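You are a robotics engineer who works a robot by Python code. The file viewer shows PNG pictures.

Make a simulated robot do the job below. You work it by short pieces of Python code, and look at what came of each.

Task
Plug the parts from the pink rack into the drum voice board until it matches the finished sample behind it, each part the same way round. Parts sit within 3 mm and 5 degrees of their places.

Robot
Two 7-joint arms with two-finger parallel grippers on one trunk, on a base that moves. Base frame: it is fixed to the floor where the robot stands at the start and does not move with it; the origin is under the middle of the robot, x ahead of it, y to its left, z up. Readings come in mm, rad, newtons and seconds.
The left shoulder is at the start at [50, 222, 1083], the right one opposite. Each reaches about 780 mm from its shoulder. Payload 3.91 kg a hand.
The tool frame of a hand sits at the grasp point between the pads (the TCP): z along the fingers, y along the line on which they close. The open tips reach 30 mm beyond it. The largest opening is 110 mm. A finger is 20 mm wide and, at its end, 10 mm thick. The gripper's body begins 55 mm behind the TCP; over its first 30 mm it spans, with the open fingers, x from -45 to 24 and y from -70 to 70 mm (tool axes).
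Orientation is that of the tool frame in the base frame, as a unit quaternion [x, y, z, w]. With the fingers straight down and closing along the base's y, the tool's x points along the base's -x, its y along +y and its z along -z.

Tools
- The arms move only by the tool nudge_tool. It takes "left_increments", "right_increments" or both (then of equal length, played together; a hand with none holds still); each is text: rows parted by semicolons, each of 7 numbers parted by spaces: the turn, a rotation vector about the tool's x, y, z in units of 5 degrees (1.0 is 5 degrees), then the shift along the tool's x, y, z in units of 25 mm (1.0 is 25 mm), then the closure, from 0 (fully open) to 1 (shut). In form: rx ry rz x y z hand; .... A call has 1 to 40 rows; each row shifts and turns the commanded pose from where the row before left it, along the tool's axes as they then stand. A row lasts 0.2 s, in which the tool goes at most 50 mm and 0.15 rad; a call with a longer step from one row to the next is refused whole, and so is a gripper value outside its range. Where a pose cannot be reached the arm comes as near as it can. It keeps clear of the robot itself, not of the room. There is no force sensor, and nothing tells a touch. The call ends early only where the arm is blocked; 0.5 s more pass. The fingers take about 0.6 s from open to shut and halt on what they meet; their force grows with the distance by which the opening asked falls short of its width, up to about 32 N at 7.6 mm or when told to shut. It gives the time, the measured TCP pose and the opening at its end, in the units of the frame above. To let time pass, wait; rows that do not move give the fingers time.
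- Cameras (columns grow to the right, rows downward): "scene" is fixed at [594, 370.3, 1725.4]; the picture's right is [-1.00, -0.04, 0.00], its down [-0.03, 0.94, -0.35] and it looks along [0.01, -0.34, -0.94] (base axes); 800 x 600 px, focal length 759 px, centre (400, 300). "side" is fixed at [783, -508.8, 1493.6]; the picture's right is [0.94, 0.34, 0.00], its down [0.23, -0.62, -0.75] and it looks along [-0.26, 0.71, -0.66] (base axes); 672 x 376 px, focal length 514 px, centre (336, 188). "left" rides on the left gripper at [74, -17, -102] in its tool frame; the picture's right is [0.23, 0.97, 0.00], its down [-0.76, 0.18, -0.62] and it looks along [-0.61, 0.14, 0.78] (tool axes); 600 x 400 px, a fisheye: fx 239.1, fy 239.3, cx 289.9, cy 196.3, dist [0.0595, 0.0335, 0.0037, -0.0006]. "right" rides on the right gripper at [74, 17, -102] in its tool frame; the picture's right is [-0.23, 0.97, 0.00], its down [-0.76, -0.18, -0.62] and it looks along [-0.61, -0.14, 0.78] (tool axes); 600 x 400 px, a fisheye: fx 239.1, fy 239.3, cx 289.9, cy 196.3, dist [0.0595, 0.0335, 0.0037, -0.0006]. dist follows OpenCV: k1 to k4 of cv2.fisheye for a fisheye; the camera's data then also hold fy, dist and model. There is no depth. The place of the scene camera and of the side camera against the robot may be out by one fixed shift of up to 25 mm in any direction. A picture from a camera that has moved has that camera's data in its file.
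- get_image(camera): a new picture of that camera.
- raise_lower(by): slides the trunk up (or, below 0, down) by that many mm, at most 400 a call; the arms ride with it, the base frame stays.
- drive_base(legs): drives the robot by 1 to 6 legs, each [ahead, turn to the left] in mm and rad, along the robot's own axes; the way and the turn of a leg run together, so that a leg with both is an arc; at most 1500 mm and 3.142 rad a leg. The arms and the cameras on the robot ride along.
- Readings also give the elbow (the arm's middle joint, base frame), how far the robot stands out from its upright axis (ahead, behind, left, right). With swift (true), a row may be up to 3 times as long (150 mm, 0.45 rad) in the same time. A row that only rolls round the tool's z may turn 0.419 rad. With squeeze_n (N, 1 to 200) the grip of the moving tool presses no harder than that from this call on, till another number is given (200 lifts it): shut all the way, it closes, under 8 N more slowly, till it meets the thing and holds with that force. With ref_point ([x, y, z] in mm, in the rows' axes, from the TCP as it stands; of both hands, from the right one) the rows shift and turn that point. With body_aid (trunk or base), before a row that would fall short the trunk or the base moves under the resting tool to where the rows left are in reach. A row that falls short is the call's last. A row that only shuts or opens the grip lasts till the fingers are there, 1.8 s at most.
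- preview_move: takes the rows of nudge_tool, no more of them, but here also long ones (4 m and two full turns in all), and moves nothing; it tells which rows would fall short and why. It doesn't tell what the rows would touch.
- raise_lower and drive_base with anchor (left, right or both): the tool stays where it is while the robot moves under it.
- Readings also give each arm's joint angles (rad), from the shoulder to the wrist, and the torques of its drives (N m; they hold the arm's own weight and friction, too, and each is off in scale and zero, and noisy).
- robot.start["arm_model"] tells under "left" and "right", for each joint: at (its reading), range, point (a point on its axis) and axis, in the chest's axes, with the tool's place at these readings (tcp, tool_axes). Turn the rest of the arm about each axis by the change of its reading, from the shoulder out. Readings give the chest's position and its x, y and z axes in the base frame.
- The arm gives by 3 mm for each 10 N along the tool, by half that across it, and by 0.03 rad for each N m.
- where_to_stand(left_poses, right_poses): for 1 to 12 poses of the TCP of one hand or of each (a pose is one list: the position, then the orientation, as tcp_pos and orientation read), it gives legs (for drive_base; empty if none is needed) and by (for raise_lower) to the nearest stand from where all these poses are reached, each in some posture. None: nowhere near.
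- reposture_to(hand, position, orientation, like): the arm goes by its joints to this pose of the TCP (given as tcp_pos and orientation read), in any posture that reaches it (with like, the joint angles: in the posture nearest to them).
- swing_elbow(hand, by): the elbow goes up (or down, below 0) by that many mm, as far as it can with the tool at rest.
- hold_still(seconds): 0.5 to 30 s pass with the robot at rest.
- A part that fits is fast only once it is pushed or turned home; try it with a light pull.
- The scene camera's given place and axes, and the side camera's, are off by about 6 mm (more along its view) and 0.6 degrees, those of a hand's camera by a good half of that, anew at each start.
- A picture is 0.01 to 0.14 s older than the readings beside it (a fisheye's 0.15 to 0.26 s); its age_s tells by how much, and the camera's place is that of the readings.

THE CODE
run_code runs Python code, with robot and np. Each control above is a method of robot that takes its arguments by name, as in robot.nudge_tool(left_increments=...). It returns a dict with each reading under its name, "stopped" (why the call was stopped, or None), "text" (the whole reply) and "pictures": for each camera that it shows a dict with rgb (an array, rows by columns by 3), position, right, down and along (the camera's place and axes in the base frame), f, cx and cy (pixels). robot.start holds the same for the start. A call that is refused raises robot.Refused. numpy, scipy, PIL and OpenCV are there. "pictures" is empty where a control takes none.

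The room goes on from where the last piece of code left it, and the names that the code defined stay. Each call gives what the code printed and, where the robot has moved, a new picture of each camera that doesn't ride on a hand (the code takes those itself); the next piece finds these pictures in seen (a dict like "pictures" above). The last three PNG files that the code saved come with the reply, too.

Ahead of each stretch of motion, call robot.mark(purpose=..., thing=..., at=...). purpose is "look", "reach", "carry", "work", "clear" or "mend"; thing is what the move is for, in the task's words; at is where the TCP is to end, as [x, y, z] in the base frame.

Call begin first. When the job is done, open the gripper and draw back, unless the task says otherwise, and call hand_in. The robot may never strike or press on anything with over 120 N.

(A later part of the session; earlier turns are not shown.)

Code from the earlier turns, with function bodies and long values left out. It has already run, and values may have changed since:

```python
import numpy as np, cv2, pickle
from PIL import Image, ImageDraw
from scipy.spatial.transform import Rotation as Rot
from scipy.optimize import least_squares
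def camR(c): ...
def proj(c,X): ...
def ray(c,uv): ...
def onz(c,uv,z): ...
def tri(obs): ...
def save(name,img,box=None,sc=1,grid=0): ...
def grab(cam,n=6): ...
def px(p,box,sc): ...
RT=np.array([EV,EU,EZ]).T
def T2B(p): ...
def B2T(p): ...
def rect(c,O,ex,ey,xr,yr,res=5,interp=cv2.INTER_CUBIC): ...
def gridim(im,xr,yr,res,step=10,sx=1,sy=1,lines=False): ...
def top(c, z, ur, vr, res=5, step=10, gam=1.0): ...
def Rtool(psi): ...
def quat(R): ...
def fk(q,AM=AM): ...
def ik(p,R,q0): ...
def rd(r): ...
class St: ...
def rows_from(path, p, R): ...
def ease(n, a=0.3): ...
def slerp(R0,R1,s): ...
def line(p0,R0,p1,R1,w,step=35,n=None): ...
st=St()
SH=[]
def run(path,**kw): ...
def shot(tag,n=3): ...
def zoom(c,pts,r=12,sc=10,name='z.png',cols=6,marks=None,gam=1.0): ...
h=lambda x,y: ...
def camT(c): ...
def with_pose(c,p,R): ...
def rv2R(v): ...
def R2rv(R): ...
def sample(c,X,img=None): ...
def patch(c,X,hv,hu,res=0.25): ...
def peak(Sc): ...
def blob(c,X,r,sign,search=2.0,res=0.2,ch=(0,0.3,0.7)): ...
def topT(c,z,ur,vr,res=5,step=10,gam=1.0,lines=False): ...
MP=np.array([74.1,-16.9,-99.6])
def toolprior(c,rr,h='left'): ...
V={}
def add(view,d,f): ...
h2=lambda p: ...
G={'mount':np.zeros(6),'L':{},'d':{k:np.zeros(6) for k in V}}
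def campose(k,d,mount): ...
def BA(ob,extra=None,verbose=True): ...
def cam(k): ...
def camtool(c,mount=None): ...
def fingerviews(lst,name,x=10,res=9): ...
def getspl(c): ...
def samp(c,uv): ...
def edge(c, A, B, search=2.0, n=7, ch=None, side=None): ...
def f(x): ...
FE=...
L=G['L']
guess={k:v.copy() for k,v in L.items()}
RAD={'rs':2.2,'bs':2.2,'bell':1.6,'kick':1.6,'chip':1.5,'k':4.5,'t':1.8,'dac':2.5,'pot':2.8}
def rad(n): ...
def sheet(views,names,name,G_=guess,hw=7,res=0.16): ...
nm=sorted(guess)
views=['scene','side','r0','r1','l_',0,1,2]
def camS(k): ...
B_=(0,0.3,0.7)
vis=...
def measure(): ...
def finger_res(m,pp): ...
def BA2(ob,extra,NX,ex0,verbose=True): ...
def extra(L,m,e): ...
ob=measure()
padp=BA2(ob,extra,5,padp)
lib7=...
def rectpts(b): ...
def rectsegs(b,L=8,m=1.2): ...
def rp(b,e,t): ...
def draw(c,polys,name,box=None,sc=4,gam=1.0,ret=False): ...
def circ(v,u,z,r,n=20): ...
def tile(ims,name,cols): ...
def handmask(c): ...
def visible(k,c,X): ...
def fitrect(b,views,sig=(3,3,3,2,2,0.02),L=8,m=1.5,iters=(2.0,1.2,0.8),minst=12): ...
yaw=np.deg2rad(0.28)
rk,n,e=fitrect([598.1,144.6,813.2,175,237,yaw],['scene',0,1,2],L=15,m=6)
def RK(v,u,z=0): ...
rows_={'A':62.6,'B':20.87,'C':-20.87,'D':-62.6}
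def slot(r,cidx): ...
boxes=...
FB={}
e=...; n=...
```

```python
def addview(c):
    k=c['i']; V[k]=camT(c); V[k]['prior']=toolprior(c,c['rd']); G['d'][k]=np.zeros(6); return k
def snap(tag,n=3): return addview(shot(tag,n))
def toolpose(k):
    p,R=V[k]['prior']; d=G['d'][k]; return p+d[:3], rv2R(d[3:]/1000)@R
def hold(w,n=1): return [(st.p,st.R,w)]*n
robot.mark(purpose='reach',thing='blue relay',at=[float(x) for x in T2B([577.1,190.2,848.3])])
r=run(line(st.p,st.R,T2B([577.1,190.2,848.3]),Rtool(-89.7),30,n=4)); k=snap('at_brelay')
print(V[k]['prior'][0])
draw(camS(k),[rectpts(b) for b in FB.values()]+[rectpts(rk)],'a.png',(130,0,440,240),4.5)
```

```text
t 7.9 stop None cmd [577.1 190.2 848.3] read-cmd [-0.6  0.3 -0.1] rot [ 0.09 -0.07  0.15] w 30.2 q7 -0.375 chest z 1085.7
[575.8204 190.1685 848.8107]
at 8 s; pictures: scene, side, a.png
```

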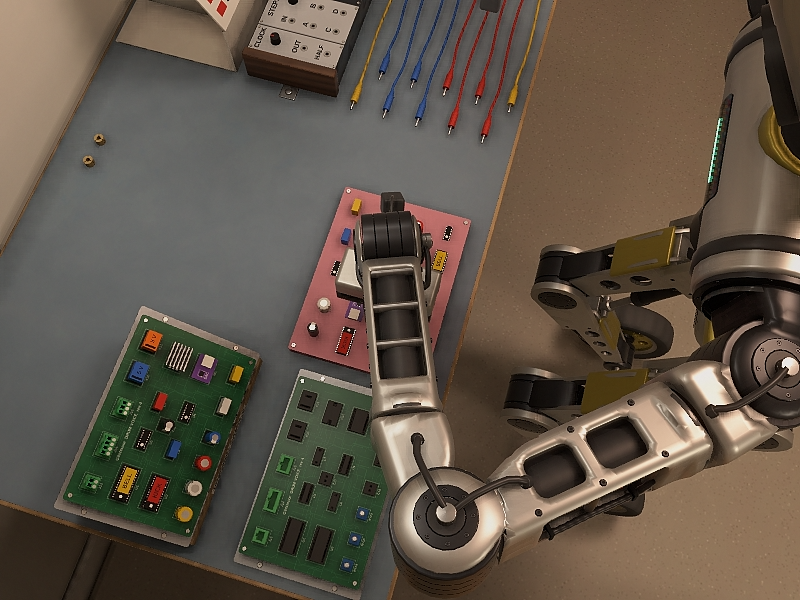

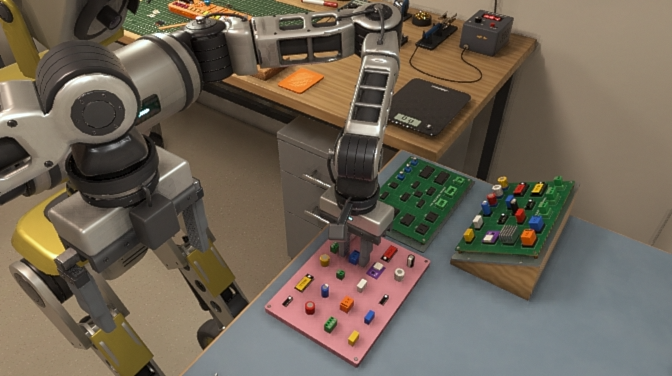

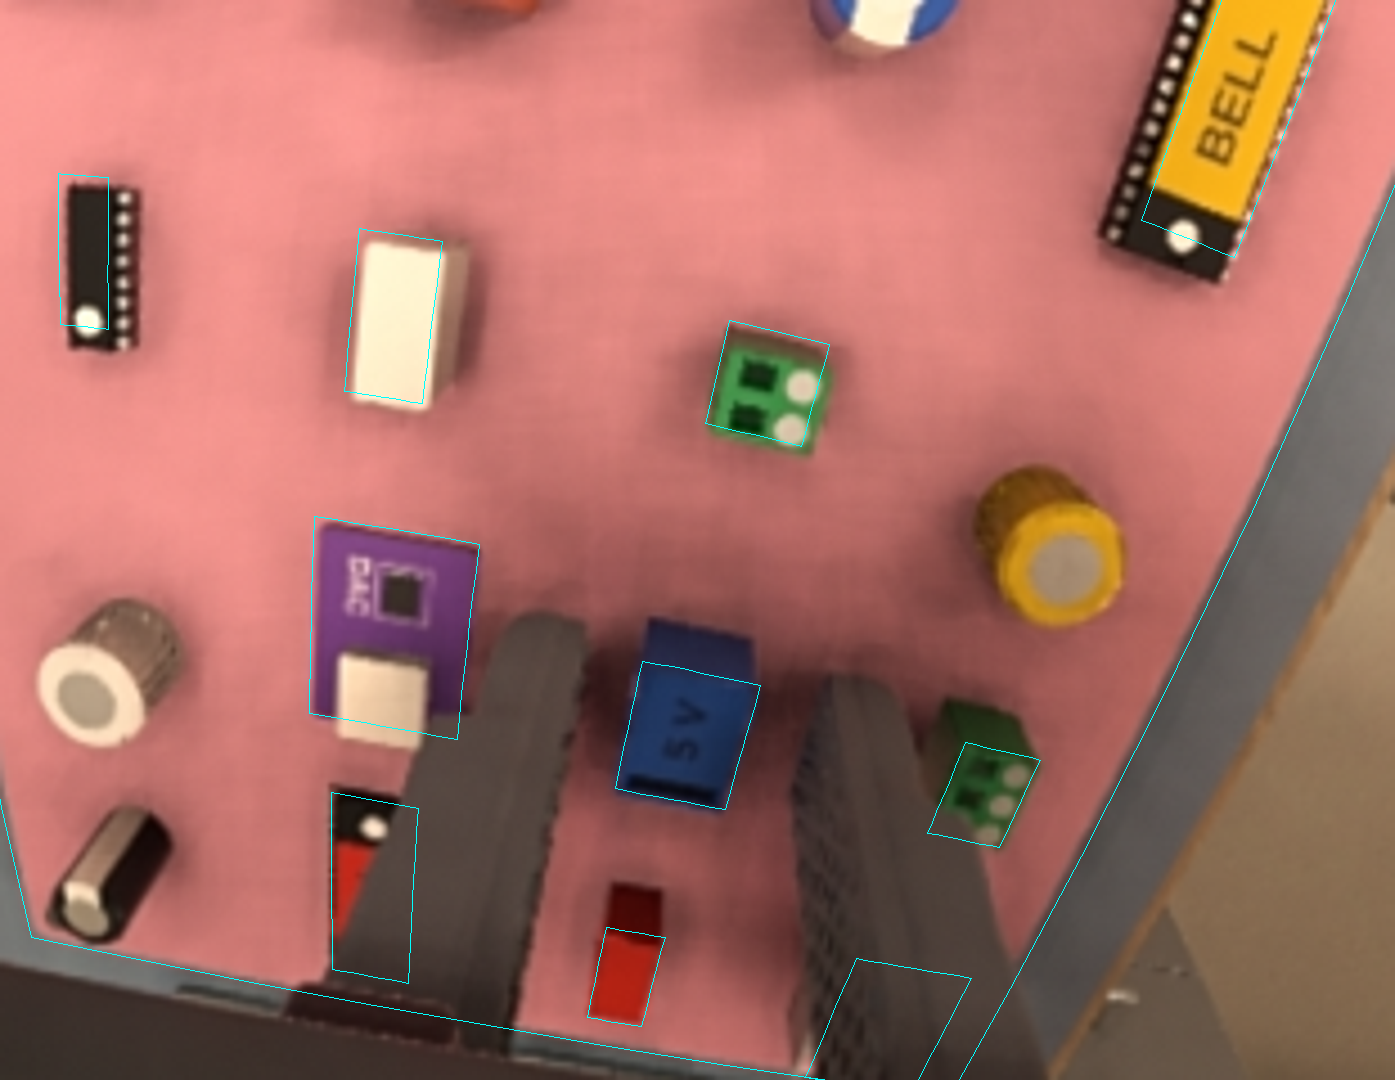

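```python
vis[3]={**{n:(1,B_) for n in 'bell chipA t2a t2b t30 t31 kick'.split()},'dac':(-1,(.5,0,.5)),'ky':(1,(-.4,-.3,.7)),'kw':(-1,(.3,.3,.3))}
for it in range(2):
    ob=measure(); padp=BA2(ob,extra,5,padp,it==1)
for k in range(4):
    p,R=toolpose(k); rr=SH[k]['rd']; print(k,p.round(2),(p-B2T(rr['cmd_p'])).round(2),np.rad2deg(R2rv(R@(RT.T@rr['cmd_R']).T)).round(2))
```

```text
mount [-4.04  4.44  2.87 -2.31  0.6   2.48] sd [0.31 0.15 0.24 0.81 1.54 0.9 ] cost 161.94459650024965 225
extra [ 9.809 -9.622  0.006  0.824 -0.002] [0.192 0.193 0.007 0.07  0.003]
scene [-11.7 -17.   -6.2  -4.4   1.    7.9] n 27 med 0.08 []
side [ -1.7 -12.2  -4.6   4.   -1.1   2.4] n 16 med 0.14 []
r1 [ 5.2  0.7 -0.3 -2.9 -3.3  3.3] n 9 med 0.06 []
l_ [-0.5  0.  -0.2 -0.2  0.6  0.6] n 7 med 0.22 []
0 [-0.2 -0.  -0.3 -0.4  0.1 -0.3] n 24 med 0.16 []
1 [ 0.3  0.4 -0.2  0.5  0.  -3.1] n 13 med 0.17 []
2 [ 0.2  0.7 -0.5  0.1 -0.   1.2] n 11 med 0.07 []
3 [ 0.1 -1.   1.1 -0.1  0.4  1. ] n 10 med 0.09 []
bell [535.38 114.43 817.49] [0.3 0.3 0.6] 7
bs0 [653.16 298.66 815.65] [0.5 0.5 0.7] 4
bs1 [521.76 298.4  815.66] [0.4 0.5 0.7] 6
bs2 [520.99 500.92 815.65] [0.5 0.9 0.7] 3
bs3 [652.1  501.59 815.65] [0.7 0.9 0.7] 1
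chipA [660.67 151.72 817.14] [0.4 0.4 0.6] 6
chipD [535.64  61.69 817.12] [0.4 0.4 0.6] 4
dac [617.65 182.87 814.91] [0.3 0.4 0.7] 7
kick [618.65 220.87 817.49] [0.3 0.4 0.6] 6
kr [575.85  62.14 828.62] [0.4 0.4 0.6] 4
kw [657.98 199.65 828.6 ] [0.4 0.4 0.6] 4
ky [538.33 154.69 828.6 ] [0.3 0.3 0.6] 6
pot0 [534.76 427.29 830.35] [0.5 0.7 0.8] 4
pot1 [534.79 456.32 830.36] [0.5 0.8 0.8] 4
pot2 [534.6  485.31 830.36] [0.5 0.8 0.8] 4
rs0 [680.37  31.78 813.3 ] [0.5 0.6 0.7] 2
rs1 [517.07  32.7  813.31] [0.4 0.5 0.7] 4
rs2 [516.14 257.45 813.31] [0.4 0.4 0.7] 5
rs3 [679.26 257.92 813.33] [0.5 0.5 0.7] 4
t2a [574.1  142.72 826.56] [0.3 0.3 0.6] 5
t2b [574.09 147.88 826.54] [0.3 0.3 0.6] 5
t30 [532.32 184.83 826.55] [0.3 0.3 0.6] 5
t31 [532.22 190.   826.53] [0.3 0.3 0.6] 5
t32 [532.18 195.15 826.52] [0.3 0.3 0.6] 4
t40 [622.22  47.88 826.54] [0.4 0.5 0.6] 2
t41 [622.32  53.03 826.53] [0.4 0.5 0.6] 2
t42 [622.05  57.98 826.54] [0.4 0.5 0.6] 2
t43 [621.99  63.36 826.53] [0.4 0.5 0.6] 2
0 [ 551.82  177.74 1091.56] [-0.33 -0.34 -0.44] [-0.03 -0.04  0.16]
1 [565.17 182.49 975.83] [-0.83 -0.51  0.83] [ 0.1   0.06 -0.25]
2 [576.74 186.36 879.14] [-0.26 -0.64 -0.86] [0.13 0.06 0.01]
3 [575.97 189.12 849.94] [-1.13 -1.08  1.64] [ 0.03 -0.06  0.22]
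at 8 s; pictures: none, as the robot has not moved
```

```python
def flow(a,b,box):
    x0,y0,x1,y1=box; A=np.float32(a[y0:y1,x0:x1].mean(2)); B=np.float32(b[y0:y1,x0:x1].mean(2))
    w=np.eye(2,3,dtype=np.float32); cc,w=cv2.findTransformECC(A,B,w,cv2.MOTION_TRANSLATION,(3,50,1e-5),None,1); return w[:,2].round(2)
c2=grab('left',3)
print(c2['position']-SH[3]['position'],c2['age_s'])
for b in [(135,30,175,90),(195,105,245,160),(340,95,390,145),(360,5,410,70)]: print(flow(SH[3]['rgb'],c2['rgb'],b))
for k in range(4):
    rr=SH[k]['rd']; Rc=np.array(rr['chest axes']).T
    p=np.array([180.3,-22.5,rr['chest position'][2]])+Rot.from_euler('z',-0.2444).as_matrix()@fk(rr['left_joint angles'])[0]
    print(k,B2T(p)-toolpose(k)[0],B2T(rr['left_tcp_pos'])-toolpose(k)[0],B2T(SH[k]['position'])-toolpose(k)[1]@MP-toolpose(k)[0],rr['chest position'],rr['trunk travel left (down, up)'])
```

```text
[0. 0. 0.] 0.257
[0. 0.]
[-0.01  0.  ]
[-0.  0.]
[0. 0.]
0 [0.5535 0.4231 0.9595] [0.379  0.1415 0.7386] [ 0.0759 -0.1281 -0.123 ] [180.0, -22.4, 1084.0] [-325.0, 157.0]
1 [ 0.0949 -0.1414  0.0933] [ 0.1518 -0.5869  0.2721] [-0.4364 -0.1476  0.1184] [181.1, -22.8, 1085.7] [-325.0, 157.0]
2 [ 0.1931 -0.3322  0.8083] [-0.0772 -1.1976 -0.0433] [-0.4414 -0.1172  0.9486] [181.1, -22.8, 1085.7] [-325.0, 157.0]
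3 [ 0.3478  0.5432 -1.184 ] [ 0.4988  1.3525 -1.7399] [-0.9058  0.7116 -0.5204] [181.1, -22.7, 1085.7] [-325.0, 157.0]
at 8 s; pictures: none, as the robot has not moved
```

```python
r=run(hold(0)); k=snap('grip_brelay')
for b in [(135,30,175,90),(195,105,245,160),(340,95,390,145),(360,5,410,70),(274,150,290,175)]: print(flow(SH[3]['rgb'],SH[4]['rgb'],b))
print(st.r['left_joint torques'],SH[3]['rd']['left_joint torques'])
save('a.png',SH[k]['rgb'],(200,100,380,240),7)
```

```text
t 9.2 stop None cmd [577.1 190.2 848.3] read-cmd [-0.4  0.3 -0.1] rot [-0.05 -0.25  0.15] w 14.1 q7 -0.372 chest z 1085.7
[-1.29  0.16]
[-0.44  0.95]
[1.71 0.79]
[ 2.28 -0.12]
[7.13 0.53]
[8.29, 0.44, 4.94, 0.5, 0.4, 0.22, 0.03] [8.05, -0.22, 5.67, -0.64, -0.15, -0.02, 0.04]
at 9 s; pictures: scene, side, a.png
```

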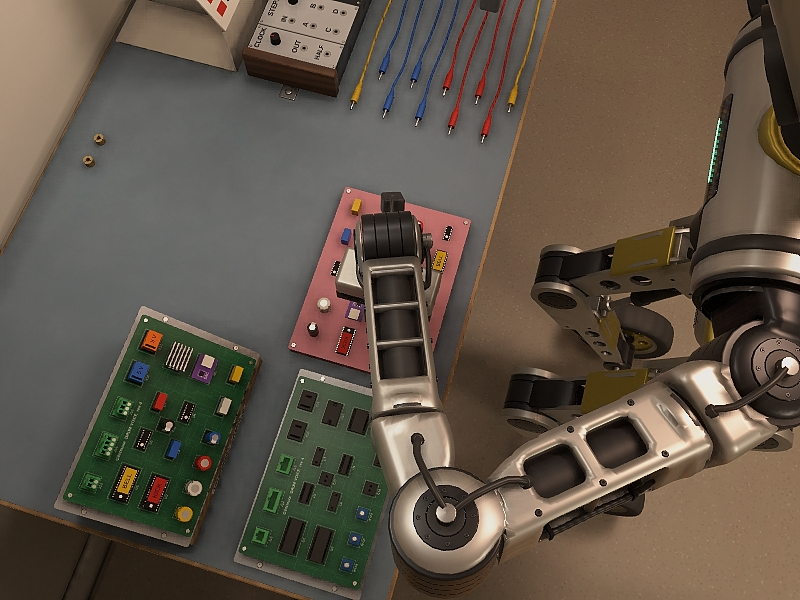

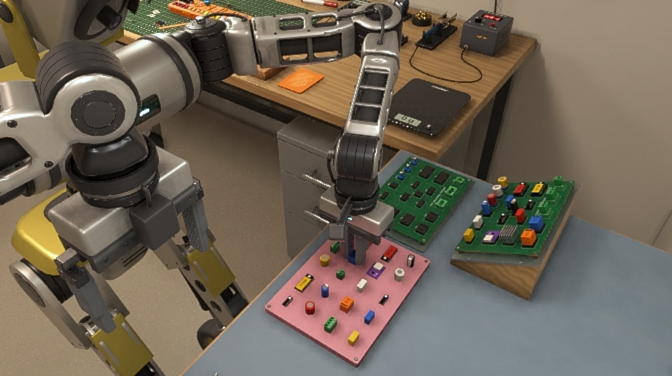

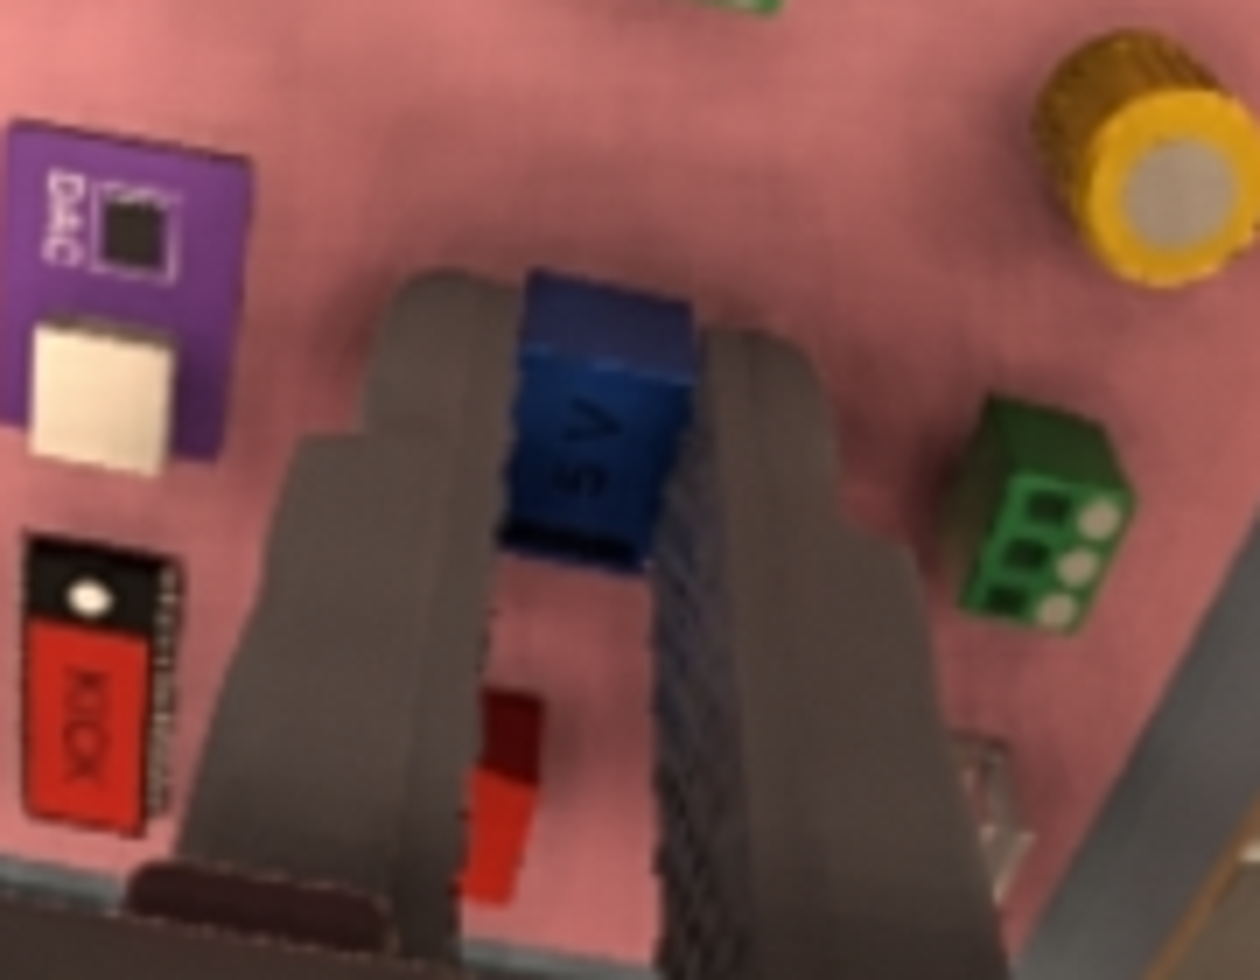

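```python
def arc(p1,psi0,psi1,zc,w,w2=None,nu=4,nd=4,step=38,rest=2,wrow=None):
    # up, across (turning on the way) and down, overlapping; table frame
    p0=B2T(st.p); p1=np.asarray(p1,float)
    d=np.linalg.norm((p1-p0)[:2]); a=abs(np.deg2rad(psi1-psi0))
    nh=max(4,int(np.ceil(d/step/0.7))); ea=0.3
    if a>0.5: ea=0.12; nh=max(nh,int(np.ceil(a/0.148/(1-ea))))
    ih=nu-1; N=ih+nh+nd-2
    def prof(n,i0,a=0.4):
        s=np.zeros(N); s[i0:i0+n]=ease(n,a); s[i0+n:]=1; return s
    su=prof(nu,0); sh=prof(nh,ih,0.3); sr=prof(nh,ih,ea); sd=prof(nd,N-nd)
    path=[]
    for i in range(N):
        q=p0+(p1-p0)*sh[i]; q[2]=p0[2]+(zc-p0[2])*su[i]+(p1[2]-zc)*sd[i]
        path.append((T2B(q),Rtool(psi0+(psi1-psi0)*sr[i]),w if (w2 is None or i<(wrow or ih+2)) else w2))
    st.psi=psi1
    return path+[path[-1]]*rest
st.psi=-89.7
robot.mark(purpose='carry',thing='blue relay',at=[float(x) for x in T2B([638.9,357.8,854])])
path=arc([639.3,358.3,872],st.psi,-89.7,886,0)
for q in path: print(B2T(q[0]).round(1))
r=run(path); k=snap('hover_brelay_socket')
save('a.png',SH[k]['rgb'],None,2); save('b.png',SH[k]['rgb'],(200,100,380,240),7)
print(flow(SH[4]['rgb'],SH[k]['rgb'],(275,146,293,180)))
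```

```text
[577.1 190.2 853. ]
[577.1 190.2 867.2]
[577.1 190.2 881.3]
[580.1 198.4 886. ]
[589.2 222.8 886. ]
[601.9 257.1 886. ]
[614.5 291.4 886. ]
[627.2 325.7 886. ]
[636.3 350.1 884.2]
[639.3 358.3 879. ]
[639.3 358.3 873.8]
[639.3 358.3 872. ]
[639.3 358.3 872. ]
[639.3 358.3 872. ]
t 12.0 stop None cmd [639.3 358.3 872. ] read-cmd [-0.2 -0.8 -0.5] rot [ 0.07  0.09 -0.01] w 14.1 q7 -0.988 chest z 1088.3
[-0.31 -0.19]
at 12 s; pictures: scene, side, a.png, b.png
```

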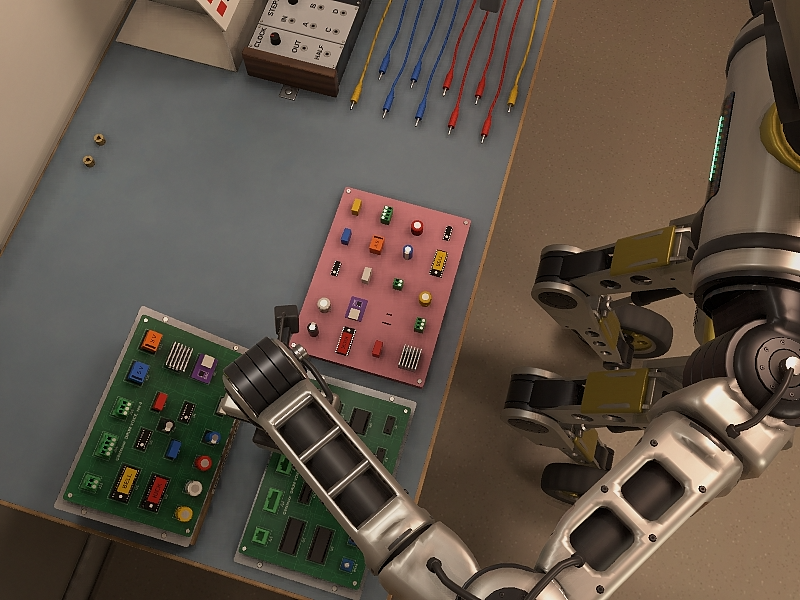

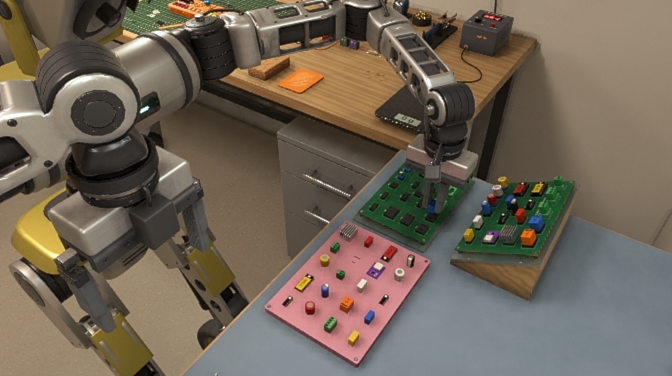

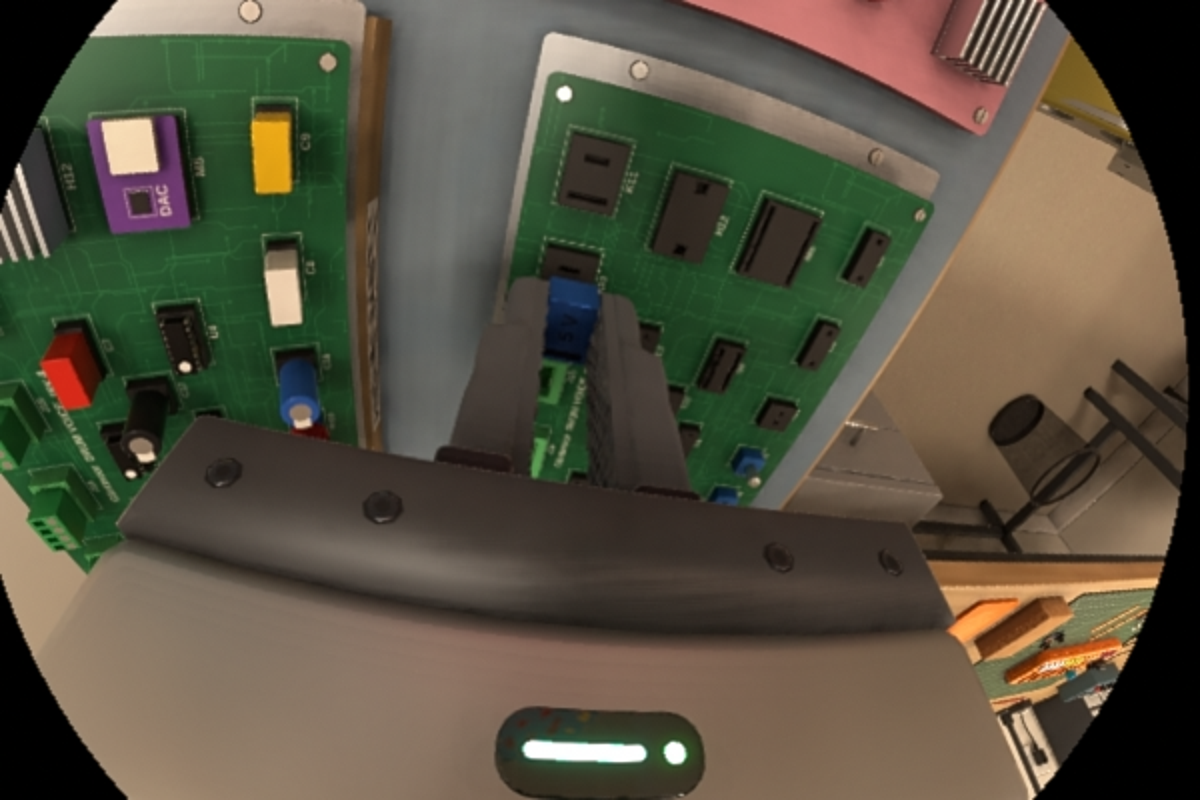

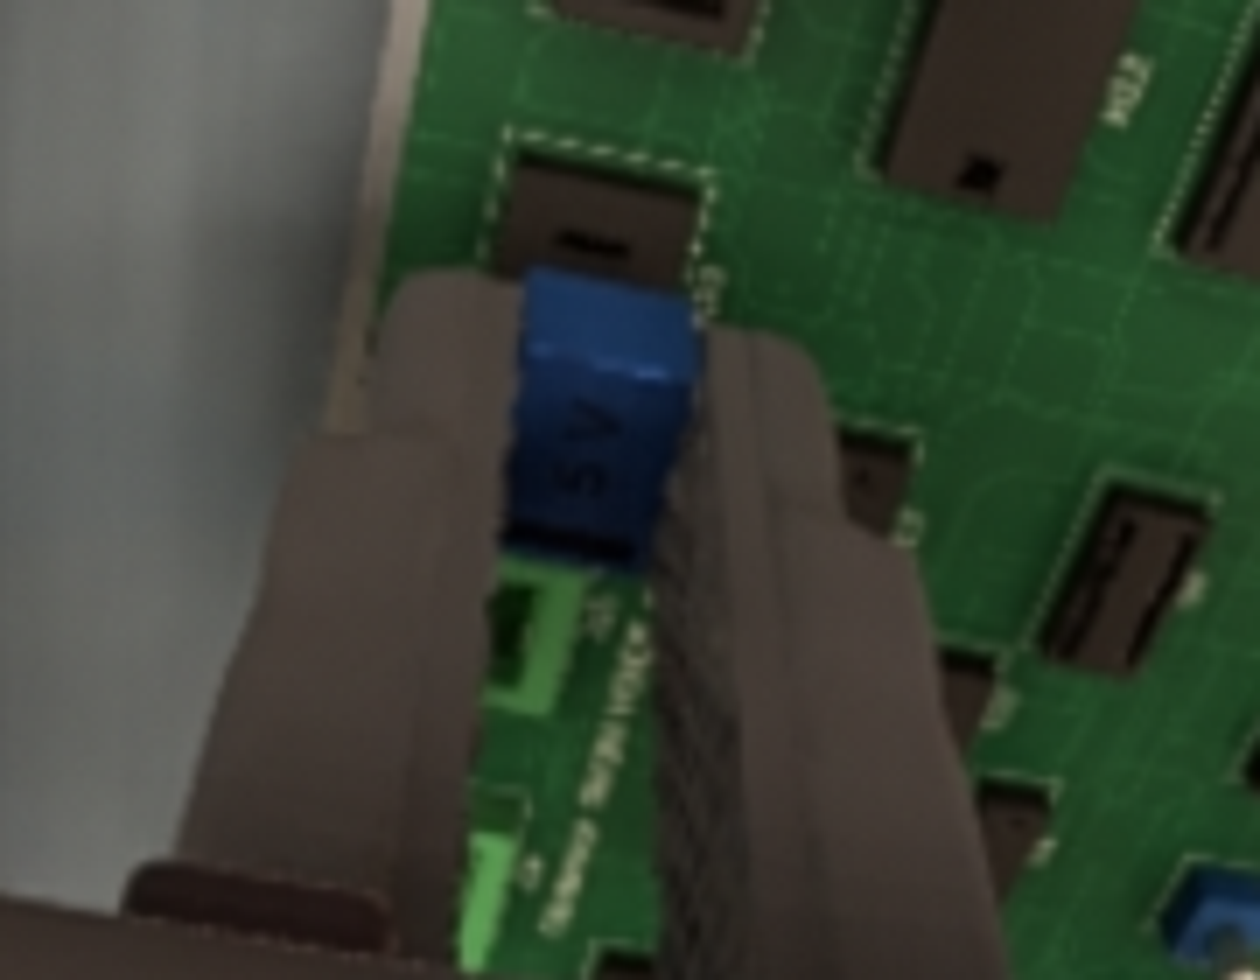

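```python
topT(camS(5),818.5,(275,440),(510,665),8,gam=0.6,step=5).save('a.png')
topT(camS('scene'),818.5,(280,520),(510,665),6,gam=0.6).save('b.png')
save('c.png',255*(SH[5]['rgb']/255)**0.7,(0,0,200,300),4.5)
```

```text
at 12 s; pictures: a.png, b.png, c.png
```

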